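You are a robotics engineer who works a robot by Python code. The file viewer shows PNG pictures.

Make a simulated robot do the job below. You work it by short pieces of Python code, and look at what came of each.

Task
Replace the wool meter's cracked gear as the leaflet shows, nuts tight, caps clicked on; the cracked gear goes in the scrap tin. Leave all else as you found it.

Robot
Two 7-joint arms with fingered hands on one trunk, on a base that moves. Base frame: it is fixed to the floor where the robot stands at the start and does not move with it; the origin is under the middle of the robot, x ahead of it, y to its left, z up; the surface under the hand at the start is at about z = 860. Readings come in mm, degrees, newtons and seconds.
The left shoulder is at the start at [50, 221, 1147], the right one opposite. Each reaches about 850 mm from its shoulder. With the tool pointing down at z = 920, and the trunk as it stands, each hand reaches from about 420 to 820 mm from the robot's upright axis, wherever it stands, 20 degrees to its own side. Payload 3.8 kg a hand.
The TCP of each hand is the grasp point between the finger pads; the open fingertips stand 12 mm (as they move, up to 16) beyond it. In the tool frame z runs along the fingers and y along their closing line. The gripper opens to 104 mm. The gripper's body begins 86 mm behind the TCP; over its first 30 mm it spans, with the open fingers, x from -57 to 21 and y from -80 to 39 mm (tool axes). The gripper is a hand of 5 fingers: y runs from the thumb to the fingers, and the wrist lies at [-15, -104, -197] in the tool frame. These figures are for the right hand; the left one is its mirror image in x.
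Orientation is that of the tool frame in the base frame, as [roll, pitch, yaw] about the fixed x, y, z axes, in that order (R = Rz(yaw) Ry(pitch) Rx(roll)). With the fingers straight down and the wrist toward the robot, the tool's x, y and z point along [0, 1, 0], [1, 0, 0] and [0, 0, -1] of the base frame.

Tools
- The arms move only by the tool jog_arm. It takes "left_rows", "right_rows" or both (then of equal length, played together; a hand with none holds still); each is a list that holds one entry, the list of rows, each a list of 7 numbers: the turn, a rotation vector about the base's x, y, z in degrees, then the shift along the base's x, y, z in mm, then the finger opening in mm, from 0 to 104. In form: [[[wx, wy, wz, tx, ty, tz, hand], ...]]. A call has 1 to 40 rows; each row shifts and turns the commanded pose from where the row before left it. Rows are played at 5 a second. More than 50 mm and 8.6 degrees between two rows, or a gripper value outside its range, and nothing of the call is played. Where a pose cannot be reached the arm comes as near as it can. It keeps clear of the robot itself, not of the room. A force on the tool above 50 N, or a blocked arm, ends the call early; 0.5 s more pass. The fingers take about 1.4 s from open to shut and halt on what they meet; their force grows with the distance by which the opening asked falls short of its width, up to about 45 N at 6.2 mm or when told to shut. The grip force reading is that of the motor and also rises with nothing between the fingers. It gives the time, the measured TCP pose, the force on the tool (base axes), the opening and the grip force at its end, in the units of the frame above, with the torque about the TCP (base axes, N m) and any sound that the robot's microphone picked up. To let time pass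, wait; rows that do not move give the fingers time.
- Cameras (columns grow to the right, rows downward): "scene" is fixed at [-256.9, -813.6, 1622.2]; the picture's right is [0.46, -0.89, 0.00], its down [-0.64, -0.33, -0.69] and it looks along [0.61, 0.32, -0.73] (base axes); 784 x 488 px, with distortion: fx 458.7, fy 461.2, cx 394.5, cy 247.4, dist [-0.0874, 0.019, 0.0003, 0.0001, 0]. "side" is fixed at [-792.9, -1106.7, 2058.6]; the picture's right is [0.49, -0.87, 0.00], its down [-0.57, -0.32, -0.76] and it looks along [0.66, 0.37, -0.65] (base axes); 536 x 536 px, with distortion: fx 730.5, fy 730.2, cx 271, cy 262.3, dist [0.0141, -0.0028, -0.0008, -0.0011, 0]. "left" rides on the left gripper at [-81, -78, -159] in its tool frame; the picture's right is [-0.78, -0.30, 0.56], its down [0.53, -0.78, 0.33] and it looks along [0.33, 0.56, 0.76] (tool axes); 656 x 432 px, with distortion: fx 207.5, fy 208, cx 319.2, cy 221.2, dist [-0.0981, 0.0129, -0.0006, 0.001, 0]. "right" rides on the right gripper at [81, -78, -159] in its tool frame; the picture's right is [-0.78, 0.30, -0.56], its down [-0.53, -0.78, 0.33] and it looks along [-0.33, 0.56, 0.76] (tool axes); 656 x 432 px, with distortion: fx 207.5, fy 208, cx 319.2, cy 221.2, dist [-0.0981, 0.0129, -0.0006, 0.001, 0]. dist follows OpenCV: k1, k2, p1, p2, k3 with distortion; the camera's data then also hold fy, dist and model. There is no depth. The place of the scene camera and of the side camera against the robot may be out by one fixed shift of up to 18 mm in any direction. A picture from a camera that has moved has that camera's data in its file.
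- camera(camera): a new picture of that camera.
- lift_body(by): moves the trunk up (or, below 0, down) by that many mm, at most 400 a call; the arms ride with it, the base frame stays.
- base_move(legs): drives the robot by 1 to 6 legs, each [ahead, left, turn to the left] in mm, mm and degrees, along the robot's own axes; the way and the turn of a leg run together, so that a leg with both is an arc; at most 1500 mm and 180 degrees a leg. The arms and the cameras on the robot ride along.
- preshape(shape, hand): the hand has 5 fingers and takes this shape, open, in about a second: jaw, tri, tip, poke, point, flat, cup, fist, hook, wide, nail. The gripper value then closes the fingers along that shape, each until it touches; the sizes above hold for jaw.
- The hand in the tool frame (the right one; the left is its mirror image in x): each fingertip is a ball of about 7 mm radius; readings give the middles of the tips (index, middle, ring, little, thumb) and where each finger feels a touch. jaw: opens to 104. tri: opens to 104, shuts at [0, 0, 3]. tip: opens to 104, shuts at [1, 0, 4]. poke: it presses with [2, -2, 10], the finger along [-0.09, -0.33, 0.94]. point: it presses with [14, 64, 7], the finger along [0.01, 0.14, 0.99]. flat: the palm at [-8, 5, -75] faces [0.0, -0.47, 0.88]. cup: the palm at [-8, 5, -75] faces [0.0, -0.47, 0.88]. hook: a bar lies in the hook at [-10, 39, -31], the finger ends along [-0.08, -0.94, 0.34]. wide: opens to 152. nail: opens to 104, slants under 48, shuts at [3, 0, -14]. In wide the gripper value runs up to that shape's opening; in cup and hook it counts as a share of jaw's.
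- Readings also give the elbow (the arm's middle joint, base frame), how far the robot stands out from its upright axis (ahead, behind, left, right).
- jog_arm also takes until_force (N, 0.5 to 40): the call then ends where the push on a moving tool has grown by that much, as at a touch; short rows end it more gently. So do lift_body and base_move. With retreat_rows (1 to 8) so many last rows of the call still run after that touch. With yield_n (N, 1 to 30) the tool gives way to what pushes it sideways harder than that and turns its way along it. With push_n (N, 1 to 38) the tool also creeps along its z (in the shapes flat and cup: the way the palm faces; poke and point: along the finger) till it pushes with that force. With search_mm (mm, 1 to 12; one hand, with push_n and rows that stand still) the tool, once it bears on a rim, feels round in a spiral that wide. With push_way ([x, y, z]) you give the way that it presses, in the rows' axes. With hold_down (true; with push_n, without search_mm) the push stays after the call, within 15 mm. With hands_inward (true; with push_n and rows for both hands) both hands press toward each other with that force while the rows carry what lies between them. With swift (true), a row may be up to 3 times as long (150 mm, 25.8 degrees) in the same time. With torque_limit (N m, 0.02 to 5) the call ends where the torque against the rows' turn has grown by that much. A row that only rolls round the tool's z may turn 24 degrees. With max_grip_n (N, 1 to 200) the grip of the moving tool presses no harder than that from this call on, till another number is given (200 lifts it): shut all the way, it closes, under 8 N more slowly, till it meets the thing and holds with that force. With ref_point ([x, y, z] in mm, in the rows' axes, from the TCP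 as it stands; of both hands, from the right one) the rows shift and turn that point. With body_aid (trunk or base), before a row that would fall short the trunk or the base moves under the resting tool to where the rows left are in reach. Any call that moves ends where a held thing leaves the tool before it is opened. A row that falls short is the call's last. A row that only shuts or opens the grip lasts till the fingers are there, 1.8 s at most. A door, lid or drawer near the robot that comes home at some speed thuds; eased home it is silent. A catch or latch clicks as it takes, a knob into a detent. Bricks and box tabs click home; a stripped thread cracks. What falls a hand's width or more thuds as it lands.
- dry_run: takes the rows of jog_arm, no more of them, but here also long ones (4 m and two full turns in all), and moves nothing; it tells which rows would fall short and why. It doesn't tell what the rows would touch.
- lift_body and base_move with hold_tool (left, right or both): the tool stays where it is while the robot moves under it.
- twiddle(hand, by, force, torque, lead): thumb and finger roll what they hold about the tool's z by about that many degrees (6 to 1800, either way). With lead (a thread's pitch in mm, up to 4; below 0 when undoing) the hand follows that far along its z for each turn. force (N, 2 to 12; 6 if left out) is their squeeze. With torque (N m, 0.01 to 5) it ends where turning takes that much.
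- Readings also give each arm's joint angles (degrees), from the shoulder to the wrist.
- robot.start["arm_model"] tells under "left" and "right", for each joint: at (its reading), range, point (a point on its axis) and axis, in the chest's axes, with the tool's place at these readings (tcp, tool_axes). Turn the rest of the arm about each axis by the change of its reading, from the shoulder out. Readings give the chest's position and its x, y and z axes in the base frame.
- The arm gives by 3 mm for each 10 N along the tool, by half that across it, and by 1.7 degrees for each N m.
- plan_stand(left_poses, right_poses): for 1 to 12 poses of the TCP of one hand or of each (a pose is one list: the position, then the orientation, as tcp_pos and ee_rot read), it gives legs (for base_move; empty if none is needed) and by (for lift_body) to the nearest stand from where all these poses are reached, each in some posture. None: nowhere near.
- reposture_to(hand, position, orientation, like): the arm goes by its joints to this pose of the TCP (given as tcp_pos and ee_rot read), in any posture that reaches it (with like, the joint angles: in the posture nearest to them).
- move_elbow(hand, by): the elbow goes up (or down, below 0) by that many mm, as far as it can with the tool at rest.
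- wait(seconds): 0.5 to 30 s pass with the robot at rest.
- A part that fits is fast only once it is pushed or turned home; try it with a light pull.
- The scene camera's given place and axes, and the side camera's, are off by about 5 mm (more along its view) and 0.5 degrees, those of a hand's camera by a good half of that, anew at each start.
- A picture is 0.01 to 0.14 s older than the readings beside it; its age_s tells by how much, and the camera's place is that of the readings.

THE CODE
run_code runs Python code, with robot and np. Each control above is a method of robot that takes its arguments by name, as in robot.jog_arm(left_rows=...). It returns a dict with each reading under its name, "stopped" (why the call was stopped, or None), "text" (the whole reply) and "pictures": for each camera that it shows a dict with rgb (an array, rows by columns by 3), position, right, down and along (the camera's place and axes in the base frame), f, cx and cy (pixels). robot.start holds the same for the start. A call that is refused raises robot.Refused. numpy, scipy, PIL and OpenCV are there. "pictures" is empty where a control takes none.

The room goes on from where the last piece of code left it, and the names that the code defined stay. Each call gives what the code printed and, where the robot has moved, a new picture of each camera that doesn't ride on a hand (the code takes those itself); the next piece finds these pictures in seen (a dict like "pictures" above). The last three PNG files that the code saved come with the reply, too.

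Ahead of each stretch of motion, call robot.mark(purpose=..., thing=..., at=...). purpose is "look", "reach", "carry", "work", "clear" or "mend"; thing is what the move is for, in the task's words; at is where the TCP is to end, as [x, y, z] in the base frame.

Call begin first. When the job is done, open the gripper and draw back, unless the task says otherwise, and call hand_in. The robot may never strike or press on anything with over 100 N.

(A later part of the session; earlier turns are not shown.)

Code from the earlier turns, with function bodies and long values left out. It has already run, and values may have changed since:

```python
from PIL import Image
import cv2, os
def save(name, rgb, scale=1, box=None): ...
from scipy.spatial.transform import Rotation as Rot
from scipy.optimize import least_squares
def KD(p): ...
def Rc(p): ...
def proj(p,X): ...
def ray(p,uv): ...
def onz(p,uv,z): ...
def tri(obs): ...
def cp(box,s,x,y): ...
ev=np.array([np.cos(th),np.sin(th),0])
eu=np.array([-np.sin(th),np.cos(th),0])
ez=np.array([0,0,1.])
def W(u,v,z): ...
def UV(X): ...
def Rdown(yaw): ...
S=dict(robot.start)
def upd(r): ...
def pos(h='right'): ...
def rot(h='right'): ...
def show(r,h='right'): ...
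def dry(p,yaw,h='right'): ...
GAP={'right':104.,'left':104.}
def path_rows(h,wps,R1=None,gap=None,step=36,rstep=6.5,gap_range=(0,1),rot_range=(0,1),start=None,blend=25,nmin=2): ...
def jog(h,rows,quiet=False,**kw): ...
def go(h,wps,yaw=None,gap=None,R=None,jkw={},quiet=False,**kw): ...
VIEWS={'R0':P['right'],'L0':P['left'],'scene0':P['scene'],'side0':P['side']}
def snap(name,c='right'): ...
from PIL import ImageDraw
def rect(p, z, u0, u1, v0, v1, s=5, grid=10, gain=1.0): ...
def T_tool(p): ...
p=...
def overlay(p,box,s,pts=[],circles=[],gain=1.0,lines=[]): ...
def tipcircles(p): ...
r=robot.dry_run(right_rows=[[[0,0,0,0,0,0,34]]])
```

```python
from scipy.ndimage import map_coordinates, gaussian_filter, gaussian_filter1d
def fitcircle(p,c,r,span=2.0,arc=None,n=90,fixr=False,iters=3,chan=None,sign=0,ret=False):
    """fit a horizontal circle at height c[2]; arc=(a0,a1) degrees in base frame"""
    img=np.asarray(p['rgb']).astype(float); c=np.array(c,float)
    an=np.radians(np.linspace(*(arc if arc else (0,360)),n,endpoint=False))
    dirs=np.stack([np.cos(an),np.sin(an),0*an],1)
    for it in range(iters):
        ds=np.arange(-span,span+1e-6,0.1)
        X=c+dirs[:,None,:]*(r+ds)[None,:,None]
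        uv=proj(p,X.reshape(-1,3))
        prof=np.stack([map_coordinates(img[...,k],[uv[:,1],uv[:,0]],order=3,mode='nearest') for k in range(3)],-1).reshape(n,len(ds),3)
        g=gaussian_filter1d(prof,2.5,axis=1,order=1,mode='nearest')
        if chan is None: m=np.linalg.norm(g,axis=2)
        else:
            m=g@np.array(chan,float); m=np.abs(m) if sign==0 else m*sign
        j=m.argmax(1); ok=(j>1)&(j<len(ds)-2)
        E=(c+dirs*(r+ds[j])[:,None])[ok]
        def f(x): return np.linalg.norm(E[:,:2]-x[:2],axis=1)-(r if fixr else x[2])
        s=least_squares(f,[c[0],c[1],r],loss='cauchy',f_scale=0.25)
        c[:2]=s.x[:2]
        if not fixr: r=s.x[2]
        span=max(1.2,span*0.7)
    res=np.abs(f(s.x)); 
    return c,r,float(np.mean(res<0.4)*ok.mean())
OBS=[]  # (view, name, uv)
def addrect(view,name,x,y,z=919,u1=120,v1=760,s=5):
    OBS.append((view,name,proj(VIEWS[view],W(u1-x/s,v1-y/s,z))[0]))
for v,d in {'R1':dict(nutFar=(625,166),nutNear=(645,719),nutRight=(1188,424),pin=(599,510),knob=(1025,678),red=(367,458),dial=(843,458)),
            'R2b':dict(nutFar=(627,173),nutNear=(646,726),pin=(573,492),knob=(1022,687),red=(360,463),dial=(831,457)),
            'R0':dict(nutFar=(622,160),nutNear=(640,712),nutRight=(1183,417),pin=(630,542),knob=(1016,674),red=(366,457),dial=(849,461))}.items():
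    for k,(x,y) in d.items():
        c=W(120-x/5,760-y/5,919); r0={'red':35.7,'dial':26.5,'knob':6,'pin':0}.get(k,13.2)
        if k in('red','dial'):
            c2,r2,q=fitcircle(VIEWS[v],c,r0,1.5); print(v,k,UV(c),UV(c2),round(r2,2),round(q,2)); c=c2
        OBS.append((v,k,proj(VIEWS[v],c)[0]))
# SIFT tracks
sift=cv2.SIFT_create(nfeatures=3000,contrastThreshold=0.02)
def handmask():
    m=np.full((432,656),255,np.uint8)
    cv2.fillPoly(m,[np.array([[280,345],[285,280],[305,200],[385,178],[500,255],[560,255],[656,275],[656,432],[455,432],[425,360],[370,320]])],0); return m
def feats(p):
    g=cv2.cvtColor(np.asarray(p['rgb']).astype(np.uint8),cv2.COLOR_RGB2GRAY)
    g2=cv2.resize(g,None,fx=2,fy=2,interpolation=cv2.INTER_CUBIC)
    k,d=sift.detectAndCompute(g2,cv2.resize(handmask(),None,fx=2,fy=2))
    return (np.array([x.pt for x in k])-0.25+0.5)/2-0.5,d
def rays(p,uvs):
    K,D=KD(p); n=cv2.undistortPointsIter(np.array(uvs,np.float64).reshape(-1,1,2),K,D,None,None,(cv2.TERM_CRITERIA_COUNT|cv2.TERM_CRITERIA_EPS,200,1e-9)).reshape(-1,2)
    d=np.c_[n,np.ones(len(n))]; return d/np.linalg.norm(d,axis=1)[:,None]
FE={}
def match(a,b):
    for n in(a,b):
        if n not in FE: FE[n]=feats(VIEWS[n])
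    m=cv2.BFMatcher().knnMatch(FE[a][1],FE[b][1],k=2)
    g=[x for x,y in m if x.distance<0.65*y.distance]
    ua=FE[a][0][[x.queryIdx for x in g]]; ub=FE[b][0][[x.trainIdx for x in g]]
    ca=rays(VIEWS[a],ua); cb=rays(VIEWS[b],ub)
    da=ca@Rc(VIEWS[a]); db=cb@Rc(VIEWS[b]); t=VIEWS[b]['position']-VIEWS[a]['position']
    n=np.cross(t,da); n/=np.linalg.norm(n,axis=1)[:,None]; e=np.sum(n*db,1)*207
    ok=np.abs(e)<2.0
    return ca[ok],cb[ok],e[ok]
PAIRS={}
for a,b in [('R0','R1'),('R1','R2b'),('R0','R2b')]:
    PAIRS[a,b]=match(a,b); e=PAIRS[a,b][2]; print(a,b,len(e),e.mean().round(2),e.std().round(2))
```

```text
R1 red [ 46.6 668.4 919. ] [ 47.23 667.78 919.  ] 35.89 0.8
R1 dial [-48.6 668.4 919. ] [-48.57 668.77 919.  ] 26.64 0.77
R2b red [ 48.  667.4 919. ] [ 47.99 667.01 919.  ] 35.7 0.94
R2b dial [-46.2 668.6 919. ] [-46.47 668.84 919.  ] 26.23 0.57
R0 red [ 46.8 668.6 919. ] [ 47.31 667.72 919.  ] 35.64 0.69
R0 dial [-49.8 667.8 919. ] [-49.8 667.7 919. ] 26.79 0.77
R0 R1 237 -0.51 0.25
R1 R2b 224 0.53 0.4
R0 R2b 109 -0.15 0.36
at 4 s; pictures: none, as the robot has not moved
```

```python
p=VIEWS['R0']; R,t=T_tool(p); M_R=Rc(p)@R; OFF_R=np.array([80.8,-78.4,-159.0])
def toolpose(p):
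    R=Rc(p).T@M_R; return R, p['position']-R@OFF_R
CAL=np.zeros(6)
def corr(p,cal=None,dv=np.zeros(6)):
    cal=CAL if cal is None else cal
    R,t=toolpose(p); q=dict(p)
    R2=Rot.from_rotvec(np.radians(dv[:3])).as_matrix()@R; t2=t+dv[3:]
    Rw=(R2@Rot.from_rotvec(np.radians(cal[:3])).as_matrix()@M_R.T).T
    q['right'],q['down'],q['along']=Rw; q['position']=t2+R2@(OFF_R+cal[3:]); return q
def BA(OBS,PAIRS,known={},sr=0.07,st=0.35,verbose=True):
    vs=sorted({o[0] for o in OBS}|{v for k in PAIRS for v in k}); ns=sorted({o[1] for o in OBS})
    X0=[]
    for n in ns:
        ob=[(VIEWS[v],uv) for v,k,uv in OBS if k==n]
        X0.append(tri(ob)[0] if len(ob)>1 else known[n][0])
    def un(x): 
        return x[:6],{v:corr(VIEWS[v],x[:6],x[6+6*i:12+6*i]) for i,v in enumerate(vs)},dict(zip(ns,x[6+6*len(vs):].reshape(-1,3)))
    def f(x):
        cal,C,X=un(x); r=[cal[:3]/0.3,cal[3:]/2.0,(x[6:6+6*len(vs)].reshape(-1,6)/np.r_[[sr]*3,[st]*3]).ravel()]
        for v,k,uv in OBS: r.append((proj(C[v],X[k])[0]-uv)/0.25)
        for k,(x0,sg) in known.items():
            if k in X: r.append((X[k]-x0)/np.array(sg))
        for (a,b),(ca,cb,_) in PAIRS.items():
            da=ca@Rc(C[a]); db=cb@Rc(C[b]); t=C[b]['position']-C[a]['position']
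            n=np.cross(t,da); n/=np.linalg.norm(n,axis=1)[:,None]; r.append(np.sum(n*db,1)*207/0.5)
        return np.concatenate(r)
    s=least_squares(f,np.r_[np.zeros(6+6*len(vs)),np.ravel(X0)],loss='soft_l1')
    cal,C,X=un(s.x)
    if verbose:
        sd=np.sqrt(np.diag(np.linalg.inv(s.jac.T@s.jac)))
        print('cal',cal,'sd',sd[:6])
        for i,v in enumerate(vs): print(v,s.x[6+6*i:12+6*i])
        for k in ns: print(k,X[k],UV(X[k]),[np.round(proj(C[v],X[k])[0]-uv,1).tolist() for v,kk,uv in OBS if kk==k])
    return cal,C,X
cal,C,X=BA(OBS,PAIRS)
for n in ['R0','R1','R2b']: print(n,toolpose(VIEWS[n])[1],VIEWS[n]['tcp'],Rot.from_matrix(toolpose(VIEWS[n])[0]).as_euler('xyz',degrees=True))
```

```text
cal [ 0.08 -0.27 -0.29  0.75  0.49 -0.02] sd [0.19 0.27 0.23 2.14 2.01 2.  ]
R0 [-0.01 -0.06 -0.06 -0.06  0.02 -0.02]
R1 [ 0.1   0.06  0.    0.01  0.09 -0.19]
R2b [-0.08  0.01  0.08  0.05 -0.12  0.23]
dial [ 623.58 -253.31  914.99] [-48.21 671.33 914.99] [[-0.0, -0.0], [0.0, -0.0], [0.0, 0.0]]
knob [ 566.87 -271.85  922.31] [-83.37 623.14 922.31] [[-0.4, -0.1], [0.1, 0.0], [0.2, 0.1]]
nutFar [ 687.37 -228.12  921.66] [ -4.55 724.22 921.66] [[0.2, -0.0], [-0.0, -0.0], [-0.2, 0.0]]
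nutNear [ 582.02 -198.52  922.19] [ -8.95 614.89 922.19] [[0.1, -0.1], [0.0, 0.0], [-0.1, 0.0]]
nutRight [ 604.81 -318.2   922.6 ] [-115.73  673.54  922.6 ] [[0.1, -0.0], [-0.2, 0.0]]
pin [ 637.27 -204.09  898.65] [  2.82 669.15 898.65] [[0.1, 0.5], [-0.2, -0.0], [0.3, -0.2]]
red [ 649.53 -160.62  918.45] [ 47.95 667.37 918.45] [[-0.1, -0.0], [0.1, -0.0], [-0.0, 0.0]]
R0 [ 451.4 -322.4 1026. ] [ 451.6 -322.4 1026.1] [180.  -0.  90.]
R1 [ 548.4  -283.17  995.27] [ 549.7 -283.9  996.4] [179.83   0.24  79.86]
R2b [ 618.36 -250.85  968.63] [ 619.5 -251.4  969.8] [-179.83   -0.1    72.02]
at 4 s; pictures: none, as the robot has not moved
```

```python
CAL=cal.copy()
def V(n): return corr(VIEWS[n]) if VIEWS[n].get('cam','right' if n.startswith('R') else '')=='right' else VIEWS[n]
def at(X,z): return np.array([X[0],X[1],z])
D0=X['dial']; R0_=X['red']
def box_around(p,X,w,h=None):
    h=h or w; u,v=proj(p,X)[0]; return (int(u-w/2),int(v-h/2),int(u+w/2),int(v+h/2))
def strip(ims):
    H=max(i.height for i in ims); out=Image.new('RGB',(sum(i.width for i in ims),H)); x=0
    for i in ims: out.paste(i,(x,0)); x+=i.width
    return out
cs=[(at(D0,915),26.5),(at(D0,915),12),(at(D0,928),12),(at(D0,929),8.3),(at(D0,945),8.3)]
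strip([overlay(C[n],box_around(C[n],at(D0,925),50),10,circles=cs,gain=1.2) for n in ['R0','R1','R2b']]).save('a.png')
cs=[(at(R0_,918.5),35.7),(at(R0_,918.5),12),(at(R0_,928),12),(at(R0_,929),8.3),(at(R0_,945),8.3)]
strip([overlay(C[n],box_around(C[n],at(R0_,925),50),10,circles=cs,gain=1.4) for n in ['R0','R1','R2b']]).save('b.png')
```

```text
at 4 s; pictures: a.png, b.png
```

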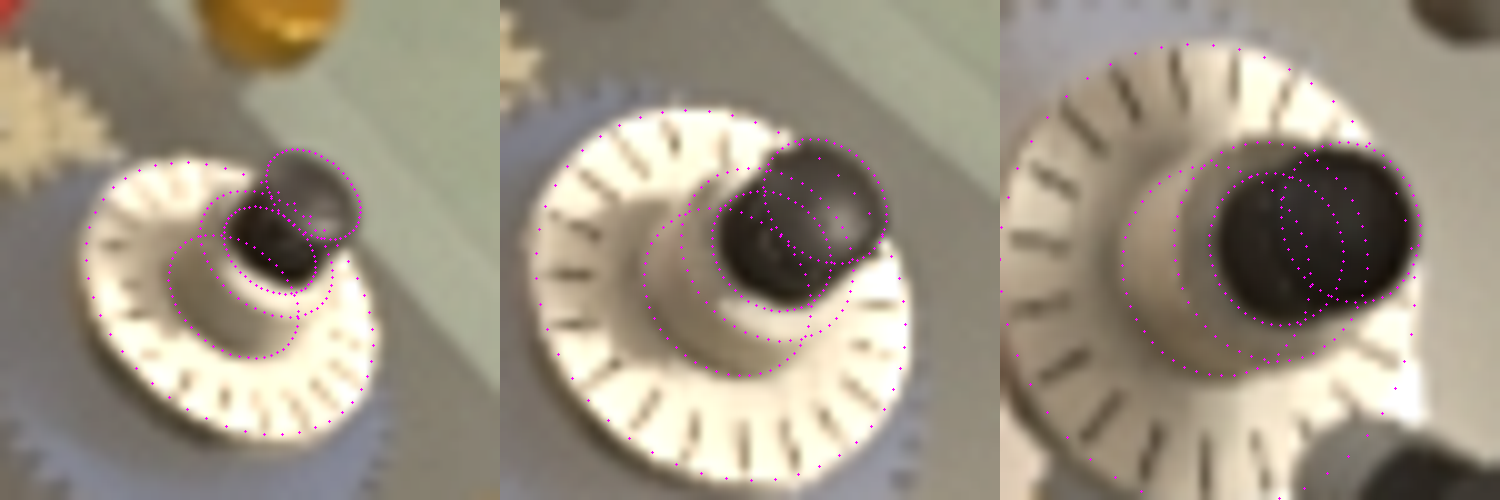

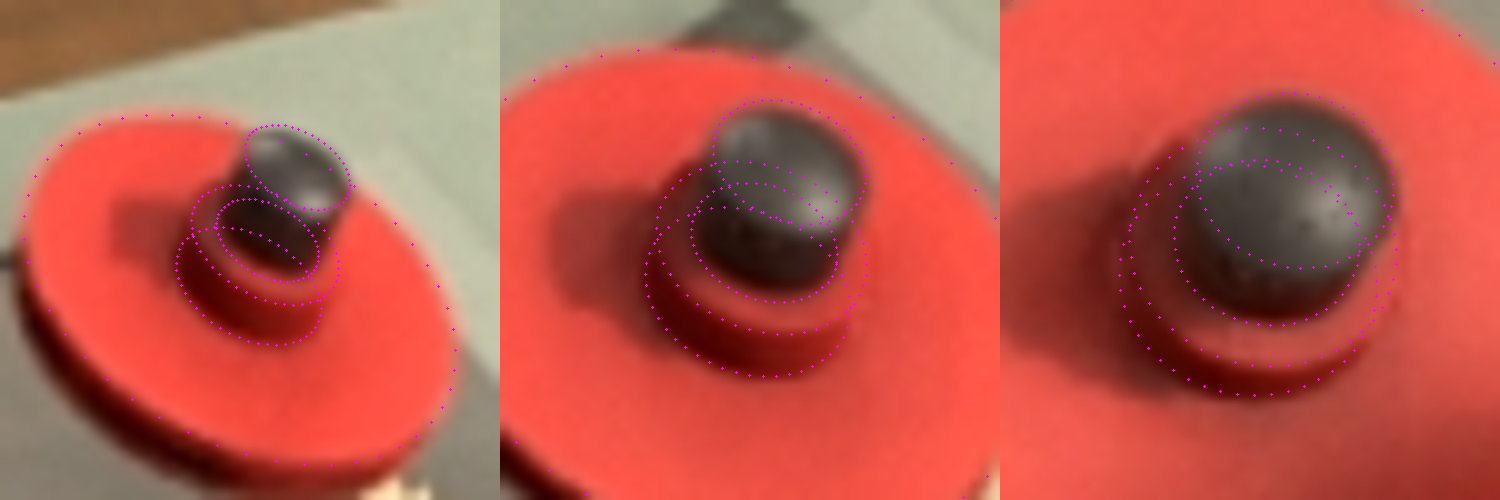

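```python
import time
def rest(name=None,h='right',settle=0.35):
    if settle: time.sleep(settle)
    p=robot.camera(camera=h)['pictures'][h]; p['cam']=h
    if h=='right':
        R,t=toolpose(p)
        S['right_tcp_pos']=t.tolist(); S['right_ee_rot']=Rot.from_matrix(R).as_euler('xyz',degrees=True).tolist()
    p['tcp']=pos(h); p['eer']=np.array(S[h+'_ee_rot']); p['tips']=np.array(S[h+'_fingertips'])
    if name: VIEWS[name]=p
    return p
def tips(h='right'): return rot(h).apply(np.array(S[h+'_fingertips'])[[0,1,4]])+pos(h)
def circ3(T):
    A=2*(T[1:,:2]-T[0,:2]); b=(T[1:,:2]**2).sum(1)-(T[0,:2]**2).sum()
    c=np.linalg.solve(A,b); return c,np.linalg.norm(T[0,:2]-c)-7
def grip(h,g,n,rows=1,quiet=False):
    return jog(h,[[0,0,0,0,0,0,g]]*rows,max_grip_n=n,quiet=quiet)
rest()
tgt=at(D0,941.5)-0.8*ev
robot.mark(purpose='reach',thing='cap on the dial',at=tgt.tolist())
r=go('right',[at(tgt,960),tgt],yaw=72,gap=28,step=10,blend=8)
rest('R3'); print(pos(),tgt,S['right_ee_rot'])
r=grip('right',0,18); print(r['text'])
rest('R4'); print(pos(),tips(),circ3(tips()))
snap('L4','left')
strip([overlay(V('R3'),(270,220,370,320),7,gain=1.5),overlay(V('R4'),(270,220,370,320),7,circles=tipcircles(VIEWS['R4']),gain=1.5)]).save('a.png')
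overlay(VIEWS['L4'],(480,10,620,110),8,gain=1.3).save('b.png')
```

```text
t 5.0 stopped: None
   tcp_pos [624.8, -257.6, 942.3]
   ee_rot [179.5, -0.1, 72.1]
   ft_force [0.3, -0.7, -0.3]
   torque [0.0, 0.04, -0.04]
   finger_gap 26.0
   grasp_force 0.1
   fingertips [[9.2, 21.1, 4.5], [-8.4, 20.5, 4.6], [-24.5, -7.3, -55.9], [-35.8, -8.0, -61.7], [-0.1, -19.5, 3.0]]
   joint angles [-48.2, 139.3, 41.7, 93.4, 75.5, -49.7, 76.5]
  * right joints allow a turn about the tool's z of [40.0, -100.0]
[ 625.08 -254.96  941.86] [ 622.82 -253.06  941.5 ] [179.47919723376123, -0.11500369018108303, 72.06419946083193]
t 6.3 stopped: None
   tcp_pos [624.0, -255.5, 942.4]
   ee_rot [179.6, -0.1, 72.1]
   ft_force [0.0, -0.2, 0.7]
   torque [0.01, -0.06, 0.0]
   finger_gap 8.6
   grasp_force 12.9
   fingertips [[9.0, 10.0, 3.9], [-8.3, 3.7, 3.0], [-24.5, -7.3, -55.9], [-37.5, -8.1, -63.2], [-1.5, -15.5, 2.3]]
   joint angles [-48.3, 139.3, 41.7, 93.4, 75.5, -49.7, 76.5]
  * right_mean force [0.12, -0.07, 0.08]
  * right_touch [[6.6, 6.1, 3.9], [-3.2, 1.7, 2.2], None, None, [1.2, -10.0, 2.9]]
  * right joints allow a turn about the tool's z of [40.0, -100.0]
t: 6.3
left_tcp_pos: [496.6, 86.5, 1028.6]
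left_ee_rot: [-179.9, 0.0, 90.0]
left_ft_force: [-0.4, 0.0, 0.7]
left_mean force: [-0.2, -0.13, 0.2]
left_torque: [-0.03, 0.0, -0.01]
left_finger_gap: 103.8
left_grasp_force: 0.1
left_shape: jaw
left_fingertips: [[-5.9, 58.3, 2.4], [11.0, 58.8, 3.6], [27.9, 60.1, -0.6], [43.0, 56.4, -19.8], [0.2, -58.9, 1.7]]
left_joint angles: [61.4, 23.2, -36.6, 118.3, 31.2, -114.8, 47.5]
left_elbow: [284.6, 319.8, 1003.6]
right_tcp_pos: [624.0, -255.5, 942.4]
right_ee_rot: [179.6, -0.1, 72.1]
right_ft_force: [0.0, -0.2, 0.7]
right_mean force: [0.12, -0.07, 0.08]
right_torque: [0.01, -0.06, 0.0]
right_finger_gap: 8.6
right_grasp_force: 12.9
right_shape: tri
right_fingertips: [[9.0, 10.0, 3.9], [-8.3, 3.7, 3.0], [-24.5, -7.3, -55.9], [-37.5, -8.1, -63.2], [-1.5, -15.5, 2.3]]
right_touch: [[6.6, 6.1, 3.9], [-3.2, 1.7, 2.2], -, -, [1.2, -10.0, 2.9]]
right_joint angles: [-48.3, 139.3, 41.7, 93.4, 75.5, -49.7, 76.5]
right_elbow: [255.9, -397.0, 1260.4]
right joints allow a turn about the tool's z of: [40.0, -100.0]
trunk travel left (down, up): [-225.0, 231.0]
robot x, y, heading: [0.6, 3.0, -0.2]
stands out: [668.0, 319.0, 388.0, 477.0]
chest position: [11.5, 0.7, 1154.2]
chest axes: [[0.9902, 0.0, -0.1397], [0.0, 1.0, 0.0], [0.1397, 0.0, 0.9902]]
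[ 623.98 -255.81  941.72] [[ 636.3  -250.33  937.92]
 [ 624.97 -264.85  938.75]
 [ 608.79 -252.47  939.28]] (array([ 622.54, -251.27]), np.float64(6.795493120044121))
at 6 s; pictures: scene, side, a.png, b.png
```

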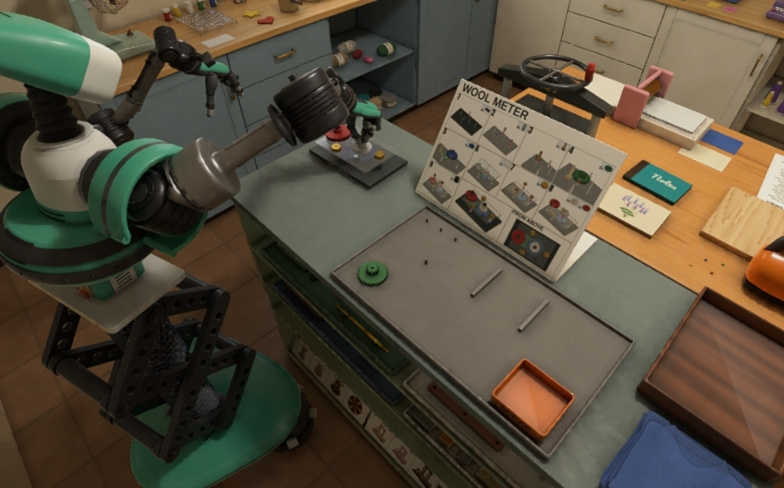

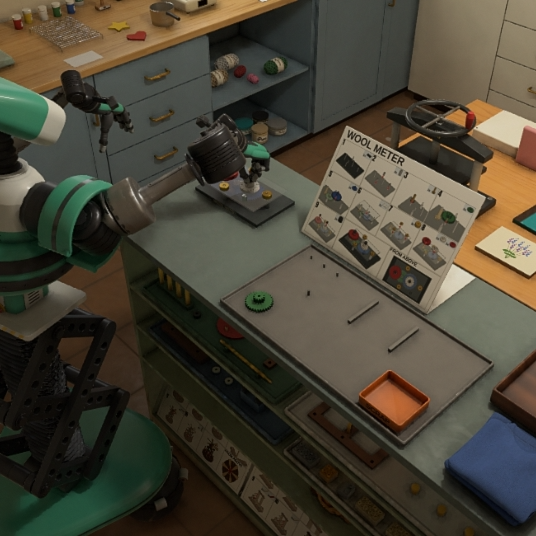

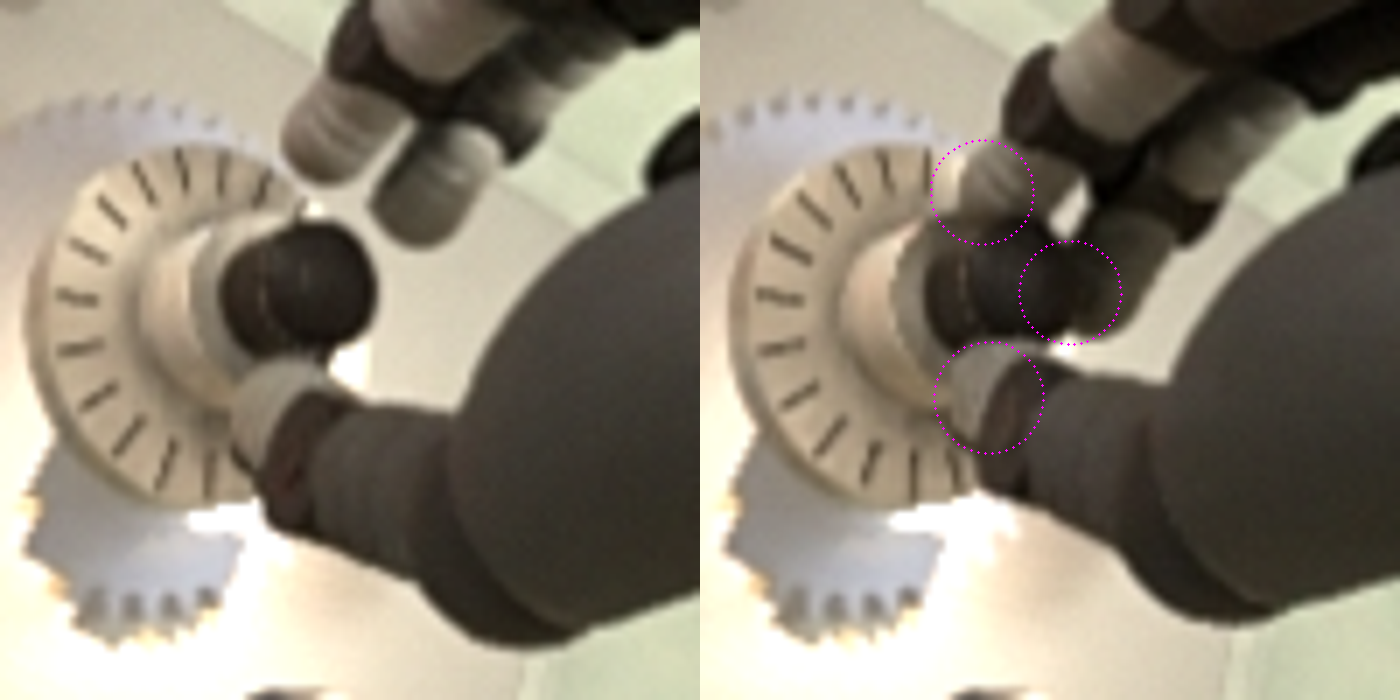

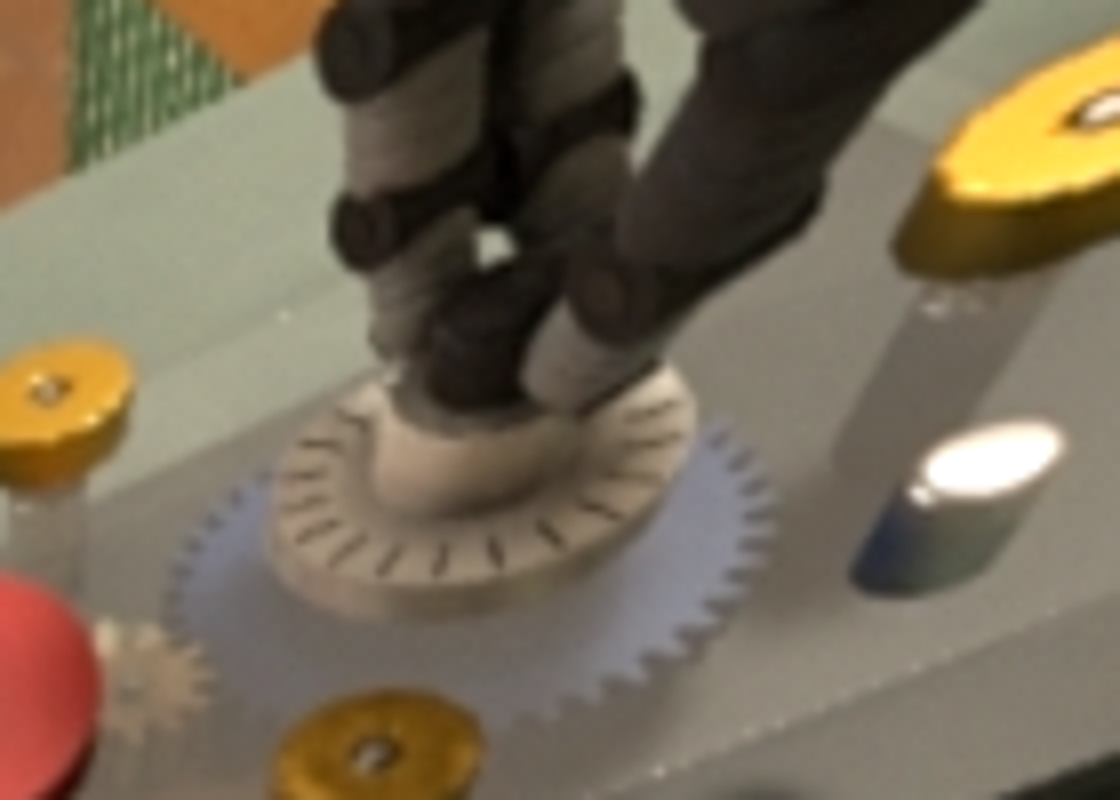

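```python
def touchc(r,h='right'):
    T=r.get(h+'_touch')
    if T is None or any(T[i] is None for i in(0,1,4)): return None
    T=np.array([T[i] for i in(0,1,4)],float); c,rr=circ3(T); return c,rr+7,T[:,2].mean()
def tipc(h='right'):
    c,rr=circ3(np.array(S[h+'_fingertips'])[[0,1,4]]); return c,rr
def tool2base(c,z=3.5,h='right'): return rot(h).apply([c[0],c[1],z])+pos(h)
print(touchc(r),tipc())
robot.mark(purpose='reach',thing='cap on the dial',at=[622.6,-251.3,941.5])
d=3.8*eu-2.7*ev
r=jog('right',[[0,0,0,0,0,0,22],[0,0,0,*(d/2),22],[0,0,0,*(d/2),22],[0,0,0,0,0,0,22]],quiet=True)
rest('R5'); print(pos(),S['right_ee_rot'])
r=grip('right',0,18)
rest('R6'); print(pos(),touchc(r),tipc(), tool2base(touchc(r)[0]),tool2base(tipc()[0]))
strip([overlay(V('R5'),(270,220,370,320),7,gain=1.5),overlay(V('R6'),(270,220,370,320),7,circles=tipcircles(VIEWS['R6']),gain=1.5)]).save('a.png')
```

```text
(array([ 4.4 , -2.12]), np.float64(8.507233377015762), np.float64(3.0)) (array([ 3.86, -2.8 ]), np.float64(6.789122607504799))
[ 623.53 -250.17  941.49] [179.5144600326608, -0.1297512994655583, 72.0851530194818]
t 9.3 stopped: None
   tcp_pos [623.1, -252.2, 941.3]
   ee_rot [179.5, 0.0, 72.0]
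   ft_force [-2.8, -0.9, -0.2]
   torque [-0.04, -0.03, -0.04]
   finger_gap 8.6
   grasp_force 18.3
   fingertips [[8.4, 11.0, 3.6], [-7.6, 13.0, 4.1], [-24.0, -6.4, -59.9], [-34.9, -8.6, -66.2], [-0.2, -12.6, 3.3]]
   joint angles [-48.3, 139.7, 41.7, 93.8, 75.1, -50.0, 77.5]
  * right_mean force [-0.62, 0.07, 0.21]
  * right_touch [[7.2, 6.6, 3.8], [-2.9, 10.0, 11.4], None, None, [-0.3, -8.0, 2.8]]
  * right joints allow a turn about the tool's z of [40.0, -100.0]
[ 623.28 -250.99  939.01] (array([-0.24,  1.2 ]), np.float64(9.196434631007389), np.float64(6.0)) (array([-0.97,  1.05]), np.float64(6.668868135067385)) [ 624.38 -251.59  935.52] [ 624.02 -252.24  935.52]
at 9 s; pictures: scene, side, a.png
```

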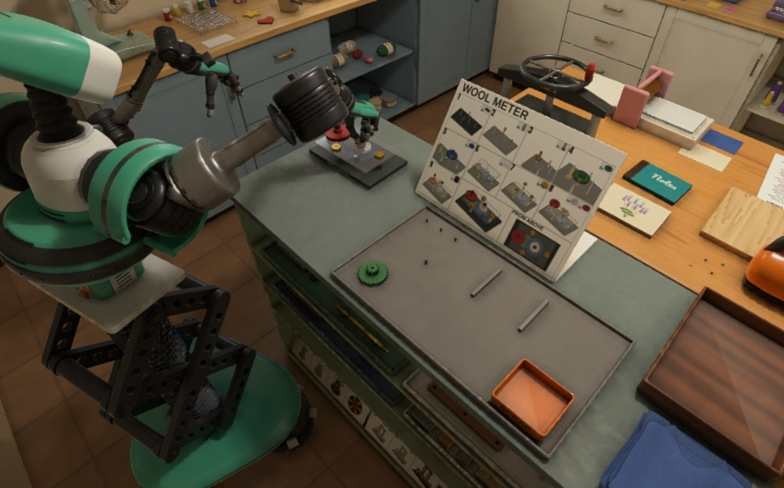

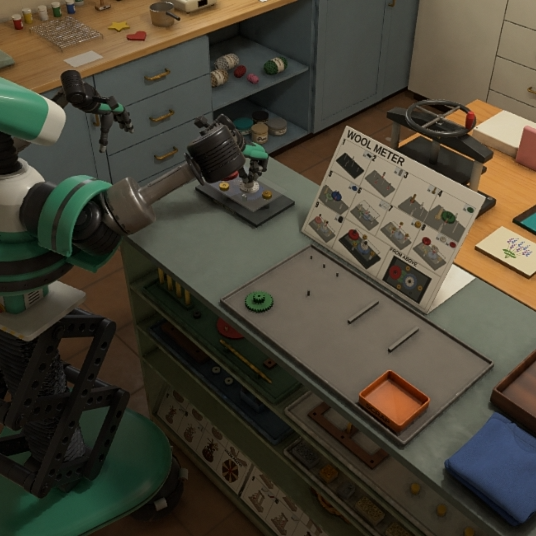

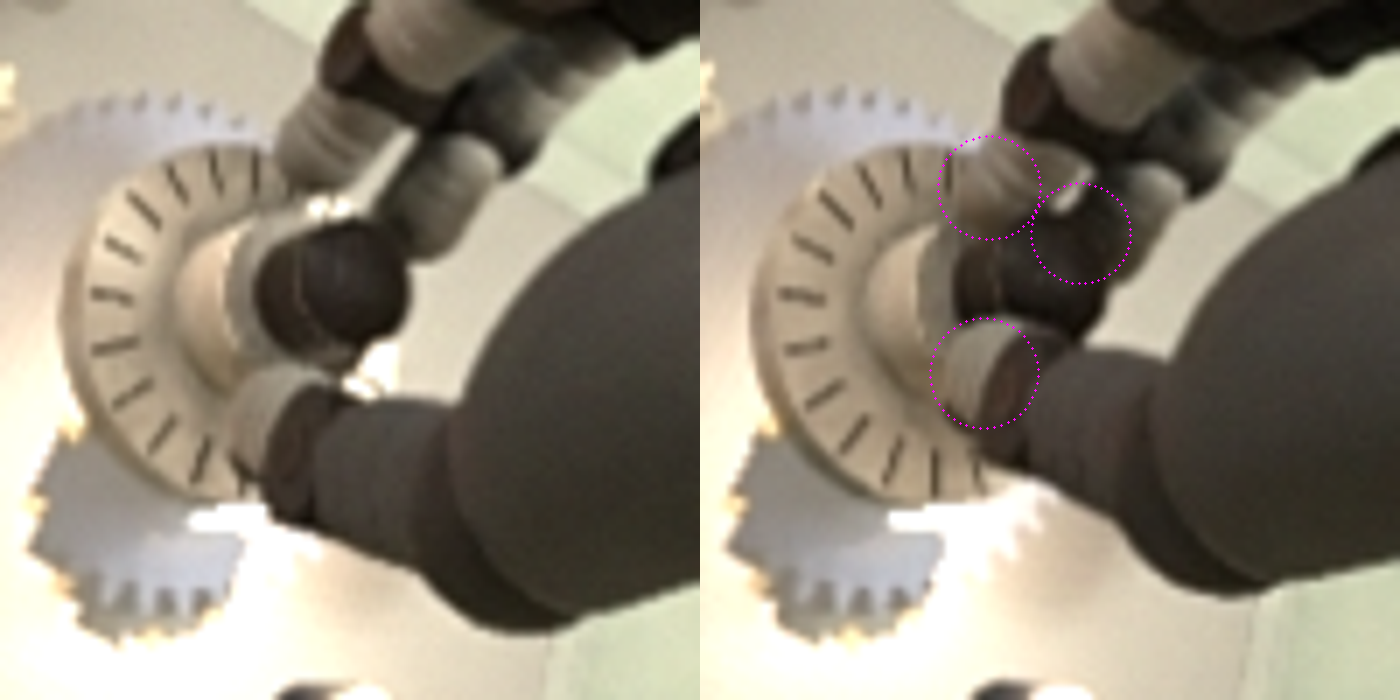

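```python
def wait(s=0.5,h='right',quiet=False):
    r=upd(robot.wait(seconds=s))
    if not quiet: show(r,h)
    return r
p=rest('R6b'); print(pos(),S['right_ee_rot'])
r=wait(0.5); p=rest('R6c',settle=0); print(pos(),S['right_ee_rot'])
snap('L6','left')
overlay(VIEWS['L6'],(500,20,600,90),12,gain=1.5).save('b.png')
for n in ['R3','R4','R5','R6','R6b','R6c']:
    q=V(n); c,rr,qq=fitcircle(q,at(D0,915),26.4,2.5,arc=(-10,190),fixr=True); c2,rr2,qq2=fitcircle(q,at(R0_,918.5),35.7,2.5); 
    print(n,VIEWS[n]['tcp'],c,round(qq,2),c2,round(rr2,2),round(qq2,2))
```

```text
[ 623.28 -250.99  939.01] [179.43611503898785, -0.051243304462567155, 72.03523923921364]
t 9.9 stopped: None
   tcp_pos [623.1, -252.1, 941.4]
   ee_rot [179.5, 0.0, 72.0]
   ft_force [-1.6, -0.3, -0.6]
   torque [-0.07, -0.04, -0.07]
   finger_gap 8.6
   grasp_force 18.0
   fingertips [[8.4, 11.0, 3.6], [-7.6, 13.0, 4.1], [-24.5, -7.9, -63.4], [-35.7, -8.6, -69.4], [-0.2, -12.6, 3.3]]
   joint angles [-48.3, 139.7, 41.7, 93.8, 75.1, -50.0, 77.5]
  * right_mean force [-1.93, -0.06, -0.3]
  * right_touch [[7.3, 7.9, 4.2], [-3.7, 10.4, 10.8], None, None, [0.0, -8.3, 3.4]]
[ 623.32 -250.86  938.96] [179.42125933019608, -0.027716574802195273, 72.04220251388743]
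R3 [ 625.08 -254.96  941.86] [ 624.51 -252.91  915.  ] 0.7 [ 650.57 -160.99  918.5 ] 35.66 0.9
R4 [ 623.98 -255.81  941.72] [ 623.36 -254.14  915.  ] 0.63 [ 649.61 -161.93  918.5 ] 35.79 0.88
R5 [ 623.53 -250.17  941.49] [ 624.17 -253.15  915.  ] 0.77 [ 650.31 -160.84  918.5 ] 35.85 0.93
R6 [ 623.28 -250.99  939.01] [ 622.79 -251.6   915.  ] 0.73 [ 649.62 -160.96  918.5 ] 35.45 0.94
R6b [ 623.28 -250.99  939.01] [ 622.74 -251.71  915.  ] 0.72 [ 649.63 -160.94  918.5 ] 35.45 0.97
R6c [ 623.32 -250.86  938.96] [ 622.82 -251.4   915.  ] 0.71 [ 649.57 -160.89  918.5 ] 35.44 0.93
at 10 s; pictures: scene, side, b.png
```

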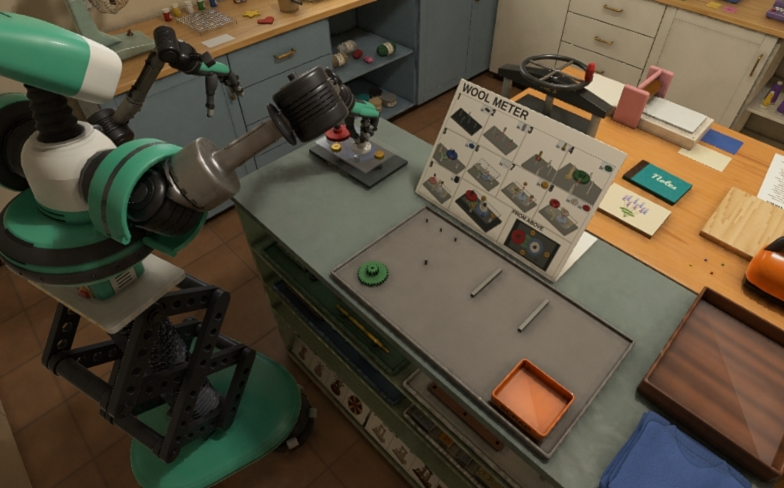

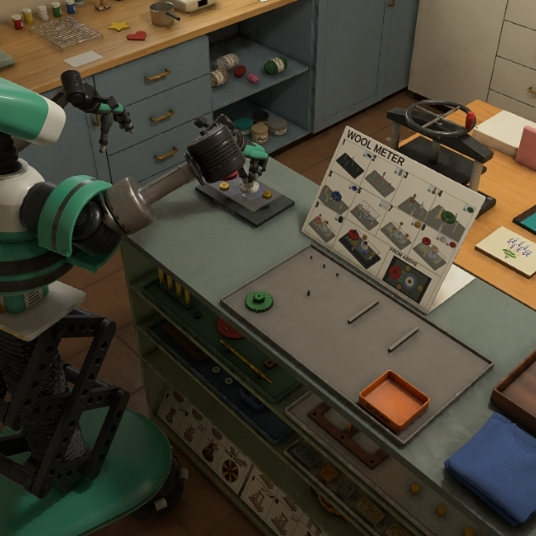

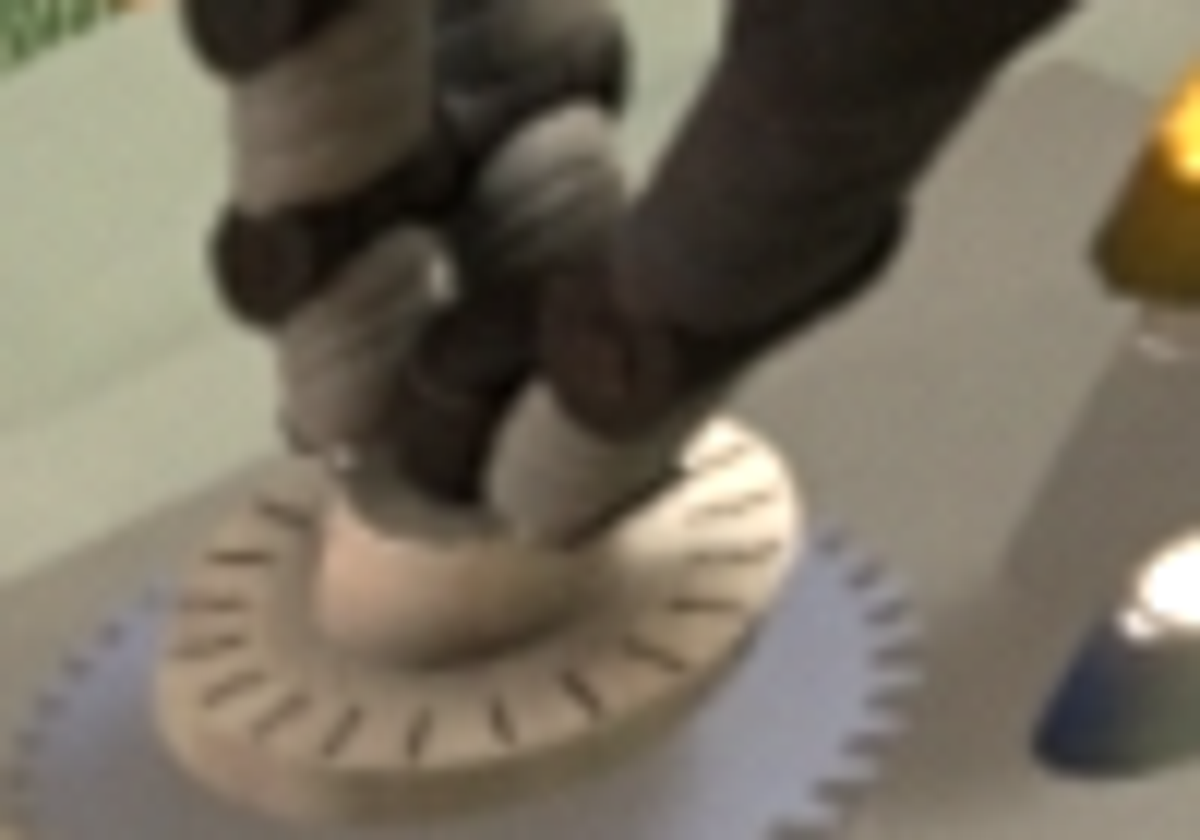

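```python
CMD={'right':[np.array([623.8,-254.3,941.5])+3.8*eu-2.7*ev, Rot.from_euler('xyz',[179.7,0,72],degrees=True)],
     'left':[np.array([496.5,86.5,1028.7]),Rdown(90)]}
def cpos(h='right'): return CMD[h][0].copy()
def crot(h='right'): return CMD[h][1]
def path_rows(h,wps,R1=None,gap=None,step=36,rstep=6.5,gap_range=(0,1),rot_range=(0,1),blend=25,nmin=2):
    p0=cpos(h)
    pts=[p0]+[np.array(w,float) for w in wps]
    D=[pts[0]]
    for i in range(1,len(pts)-1):
        a,b,c=pts[i-1],pts[i],pts[i+1]
        la,lc=np.linalg.norm(b-a),np.linalg.norm(c-b)
        bl=blend[i-1] if isinstance(blend,(list,tuple)) else blend
        r=min(bl,la*(0.5 if i>1 else 0.9),lc*(0.5 if i<len(pts)-2 else 0.9))
        q0=b+(a-b)/max(la,1e-6)*r; q1=b+(c-b)/max(lc,1e-6)*r
        for t in np.linspace(0,1,12): D.append((1-t)**2*q0+2*t*(1-t)*b+t*t*q1)
    D.append(pts[-1]); D=np.array(D)
    s=np.r_[0,np.cumsum(np.linalg.norm(np.diff(D,axis=0),axis=1))]; L=s[-1]
    R0=crot(h); R1=R0 if R1 is None else R1
    w=(R1*R0.inv()).as_rotvec(degrees=True); A=np.linalg.norm(w)
    n=int(max(nmin,np.ceil(L/step*1.5),np.ceil(A/(rot_range[1]-rot_range[0])/rstep*1.5)))
    tt=np.linspace(0,1,400); a=0.33
    vel=np.clip(np.minimum(tt,1-tt)/a,0,1); cum=np.r_[0,np.cumsum((vel[1:]+vel[:-1])/2)]; cum/=cum[-1]
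    f=np.interp(np.linspace(0,1,n+1),tt,cum)
    Pn=np.stack([np.interp(f*L,s,D[:,k]) for k in range(3)],1) if L>1e-6 else np.tile(p0,(n+1,1))
    fr=np.clip((f-rot_range[0])/(rot_range[1]-rot_range[0]),0,1)
    g0=GAP[h]; g1=g0 if gap is None else gap
    fg=np.clip((f-gap_range[0])/(gap_range[1]-gap_range[0]),0,1)
    rows=[list(w*(fr[i+1]-fr[i]))+list(Pn[i+1]-Pn[i])+[g0+(g1-g0)*fg[i+1]] for i in range(n)]
    return [[float(x) for x in r] for r in rows]
def brief(r,h='right'):
    ex={k:v for k,v in r.items() if k not in robot.start and not k.startswith('left' if h=='right' else 'right') and 'joints allow' not in k}
    print('t',r.get('t'),'stop:',r.get('stopped'),'| pos',r.get(h+'_tcp_pos'),'cmd',cpos(h).round(1).tolist(),'rot',r.get(h+'_ee_rot'),'F',r.get(h+'_ft_force'),'T',r.get(h+'_torque'),'gap',r.get(h+'_finger_gap'),'gf',r.get(h+'_grasp_force'))
    print('    tips',[r[h+'_fingertips'][i] for i in (0,1,4)] if h+'_fingertips' in r else None,ex)
def jog(h,rows,quiet=False,**kw):
    rows=[[float(x) for x in r] for r in rows]
    r=upd(robot.jog_arm(**{h+'_rows':[rows]},**kw)); GAP[h]=rows[-1][6]
    for q in rows:
        CMD[h][0]=CMD[h][0]+np.array(q[3:6]); CMD[h][1]=Rot.from_rotvec(q[:3],degrees=True)*CMD[h][1]
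    if not quiet: brief(r,h)
    return r
def wait(s=0.5,h='right',quiet=False):
    r=upd(robot.wait(seconds=s))
    if not quiet: brief(r,h)
    return r
def pic(name,h='right',settle=0.3):
    if settle: time.sleep(settle)
    p=robot.camera(camera=h)['pictures'][h]; p['cam']=h
    if h in('left','right'):
        p['tcp']=pos(h); p['eer']=np.array(S[h+'_ee_rot']); p['tips']=np.array(S[h+'_fingertips']); p['cmd']=cpos(h); p['cmdR']=crot(h)
    VIEWS[name]=p; return p
def oracle(h='right'):
    tp=np.array(S[h+'_fingertips']); out=[]
    for d in (-0.375,-0.125,0.125,0.375):
        r=robot.dry_run(**{h+'_rows':[[[0,0,0,d,d,d,GAP[h]]]]})
        k=[k for k in r if 'fingertips at the last pose' in k][0]
        out.append(np.array(r[k])-d-crot(h).apply(tp))
    return np.mean(out,0)
print(oracle(),cpos())
robot.mark(purpose='work',thing='cap on the dial',at=[622.4,-249.9,965])
r=jog('right',[[0,0,0,0,0,1.5,0]]*4+[[0,0,0,0,0,0,0]]*2)
pic('L7','left'); pic('R7')
strip([overlay(VIEWS['L6'],(490,10,620,130),6,gain=1.5),overlay(VIEWS['L7'],(490,10,620,130),6,gain=1.5)]).save('b.png')
```

```text
[[ 622.67 -250.33  941.29]
 [ 622.46 -251.25  941.78]
 [ 622.4  -251.24  942.39]
 [ 623.06 -251.32  941.4 ]
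 [ 622.28 -250.45  942.12]] [ 622.41 -249.85  941.5 ]
t 11.5 stop: None | pos [622.9, -249.3, 946.5] cmd [622.4, -249.9, 947.5] rot [179.6, -0.1, 72.1] F [0.5, 1.0, 0.5] T [-0.01, 0.01, 0.02] gap 8.7 gf 17.9
    tips [[7.8, 10.8, 4.0], [-8.2, 12.0, 3.3], [0.0, -11.9, 3.7]] {'right_mean force': [-0.73, 0.83, -0.01], 'right_touch': [[6.1, 7.1, 3.4], [-6.0, 8.4, 2.8], None, None, [0.3, -6.5, 2.6]], 'heard': 'pop'}
at 12 s; pictures: scene, side, b.png
```

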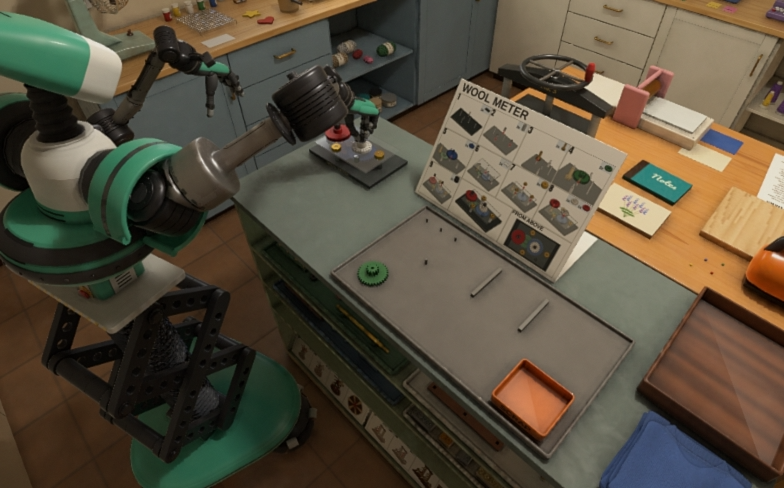

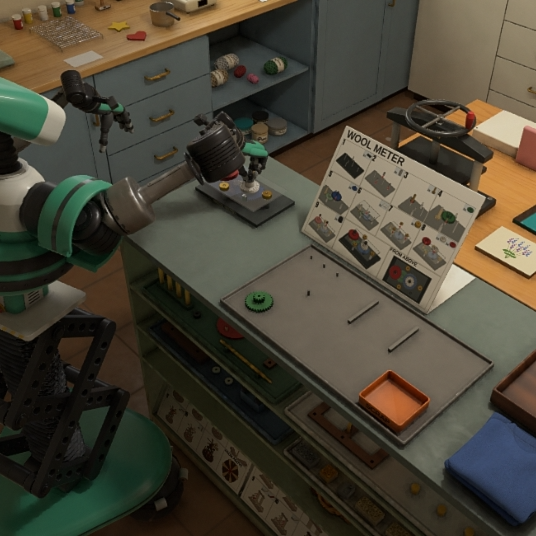

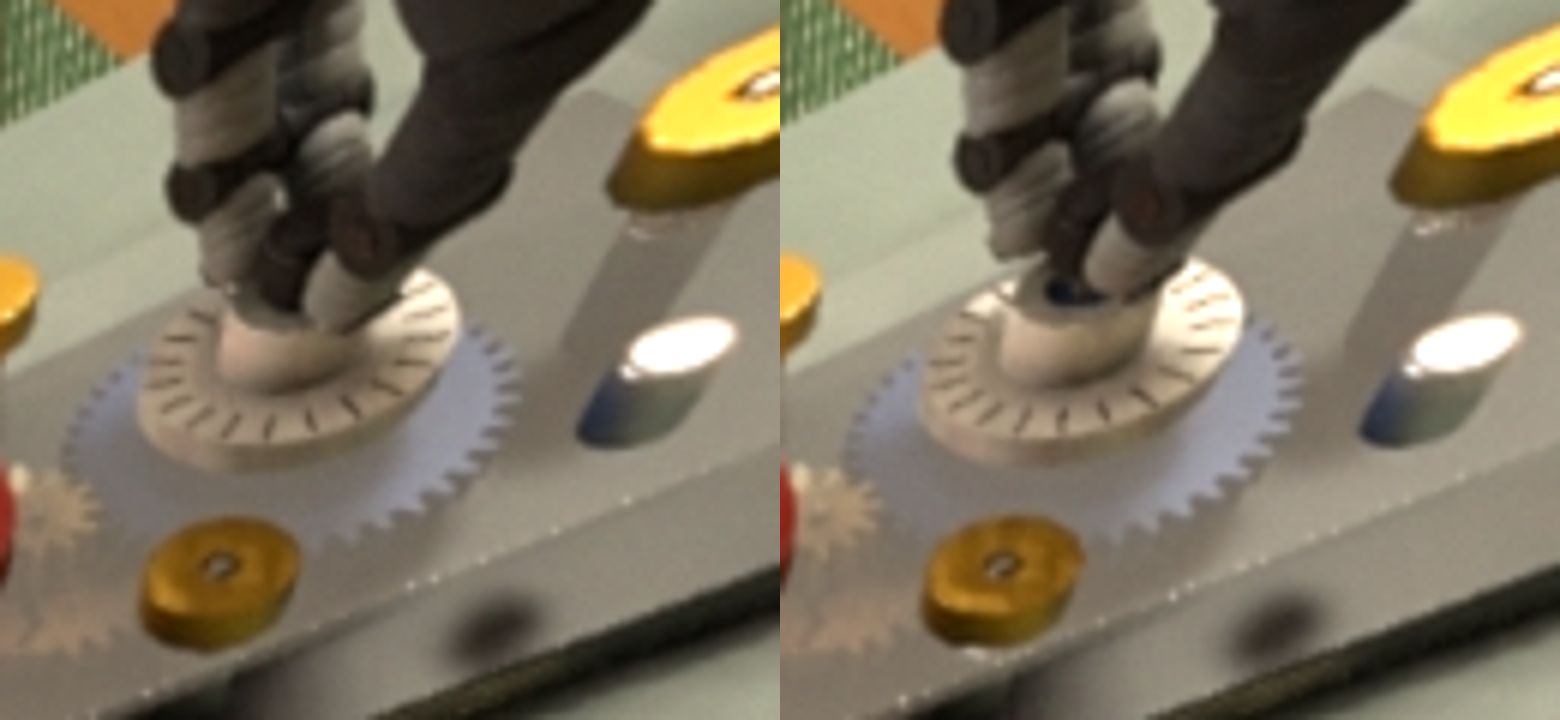

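```python
def sync(h='right',verbose=True):
    o=oracle(h).mean(0)
    if verbose: print('sync',(o-cpos(h)).round(2),'->',o.round(2))
    CMD[h][0]=o; return o
sync()
PARK={'capR':W(62,548,0),'capD':W(20,548,0),'nutNear':W(-25,550,0),'nutFar':W(-70,550,0),'nutRight':W(-115,550,0),'red':W(40,472,0),'dial':W(-48,478,0),'blue':W(-195,535,0)}
HOME={'capD':cpos()-[0,0,6]}
def touchdown(h='right',maxd=9,f=2.5,step=1.5):
    n=int(np.ceil(maxd/step))
    r=jog(h,[[0,0,0,0,0,-step,GAP[h]]]*n,until_force=f); sync(h); return r
tg=at(PARK['capD'],878)
robot.mark(purpose='carry',thing='cap from the dial',at=at(tg,872).tolist())
c=cpos()
r=go('right',[at(c,975),at(tg,960),tg],blend=[14,45],step=30)
r=touchdown(maxd=12)
pic('R8'); overlay(V('R8'),(250,200,390,340),7,gain=1.5).save('a.png')
print(r['text'])
```

```text
sync [ 0.22 -1.03  0.45] -> [ 622.62 -250.88  947.95]
t 14.2 stop: None | pos [526.1, -151.3, 877.4] cmd [527.4, -150.3, 878.0] rot [179.6, 0.0, 72.1] F [0.1, -0.3, 0.1] T [-0.01, 0.0, 0.0] gap 8.6 gf 17.6
    tips [[7.8, 10.8, 4.0], [-10.6, 10.8, 4.9], [-0.4, -10.9, 3.8]] {'right_touch': [[6.4, 6.5, 2.7], [-6.1, 9.2, 3.6], None, None, [-1.0, -7.1, 3.2]]}
t 15.8 stop: stopped in row 5 (right hand): the force on the tool changed by as much as was asked; the commanded pose now lies on the row's line, as far along as the tool got | pos [526.2, -149.4, 872.3] cmd [527.4, -150.3, 866.0] rot [179.6, -0.1, 72.1] F [0.4, 0.3, 0.8] T [0.0, 0.0, -0.01] gap 8.6 gf 17.6
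    tips [[7.8, 10.8, 4.0], [-10.6, 10.8, 4.9], [-1.3, -11.0, 3.1]] {'right_touch': [[6.1, 6.9, 2.7], [-6.5, 8.8, 3.6], None, None, [-0.2, -7.1, 3.3]], 'stopped in row 5 (right hand)': "the force on the tool changed by as much as was asked; the commanded pose now lies on the row's line, as far along as the tool got"}
sync [-0.13  0.2   6.37] -> [ 527.23 -150.12  872.37]
t: 15.8
left_tcp_pos: [496.5, 86.6, 1028.5]
left_ee_rot: [-179.9, 0.0, 90.0]
left_ft_force: [-0.2, 0.1, -0.6]
left_torque: [0.01, -0.03, -0.02]
left_finger_gap: 103.8
left_grasp_force: 0.2
left_shape: jaw
left_fingertips: [[-5.9, 58.3, 2.4], [11.0, 58.8, 3.6], [27.9, 60.1, -0.6], [43.0, 56.4, -19.8], [0.2, -58.9, 1.7]]
left_joint angles: [61.5, 23.1, -36.5, 118.3, 31.3, -114.9, 47.5]
left_elbow: [289.1, 320.1, 1000.7]
right_tcp_pos: [526.2, -149.4, 872.3]
right_ee_rot: [179.6, -0.1, 72.1]
right_ft_force: [0.4, 0.3, 0.8]
right_torque: [0.0, 0.0, -0.01]
right_finger_gap: 8.6
right_grasp_force: 17.6
right_shape: tri
right_fingertips: [[7.8, 10.8, 4.0], [-10.6, 10.8, 4.9], [-23.9, -3.1, -66.2], [-37.3, -4.2, -70.2], [-1.3, -11.0, 3.1]]
right_touch: [[6.1, 6.9, 2.7], [-6.5, 8.8, 3.6], -, -, [-0.2, -7.1, 3.3]]
right_joint angles: [-56.1, 143.5, 47.1, 113.5, 57.1, -61.8, 106.6]
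right_elbow: [280.4, -378.6, 1238.7]
right joints allow a turn about the tool's z of: [20.0, -50.0]
trunk travel left (down, up): [-225.0, 231.0]
robot x, y, heading: [0.6, 3.0, -0.2]
stands out: [576.0, 319.0, 388.0, 453.0]
chest position: [9.8, 0.3, 1153.3]
chest axes: [[0.9901, 0.0, -0.1405], [0.0, 1.0, -0.0001], [0.1405, 0.0001, 0.9901]]
stopped in row 5 (right hand): the force on the tool changed by as much as was asked; the commanded pose now lies on the row's line, as far along as the tool got
at 16 s; pictures: scene, side, a.png
```

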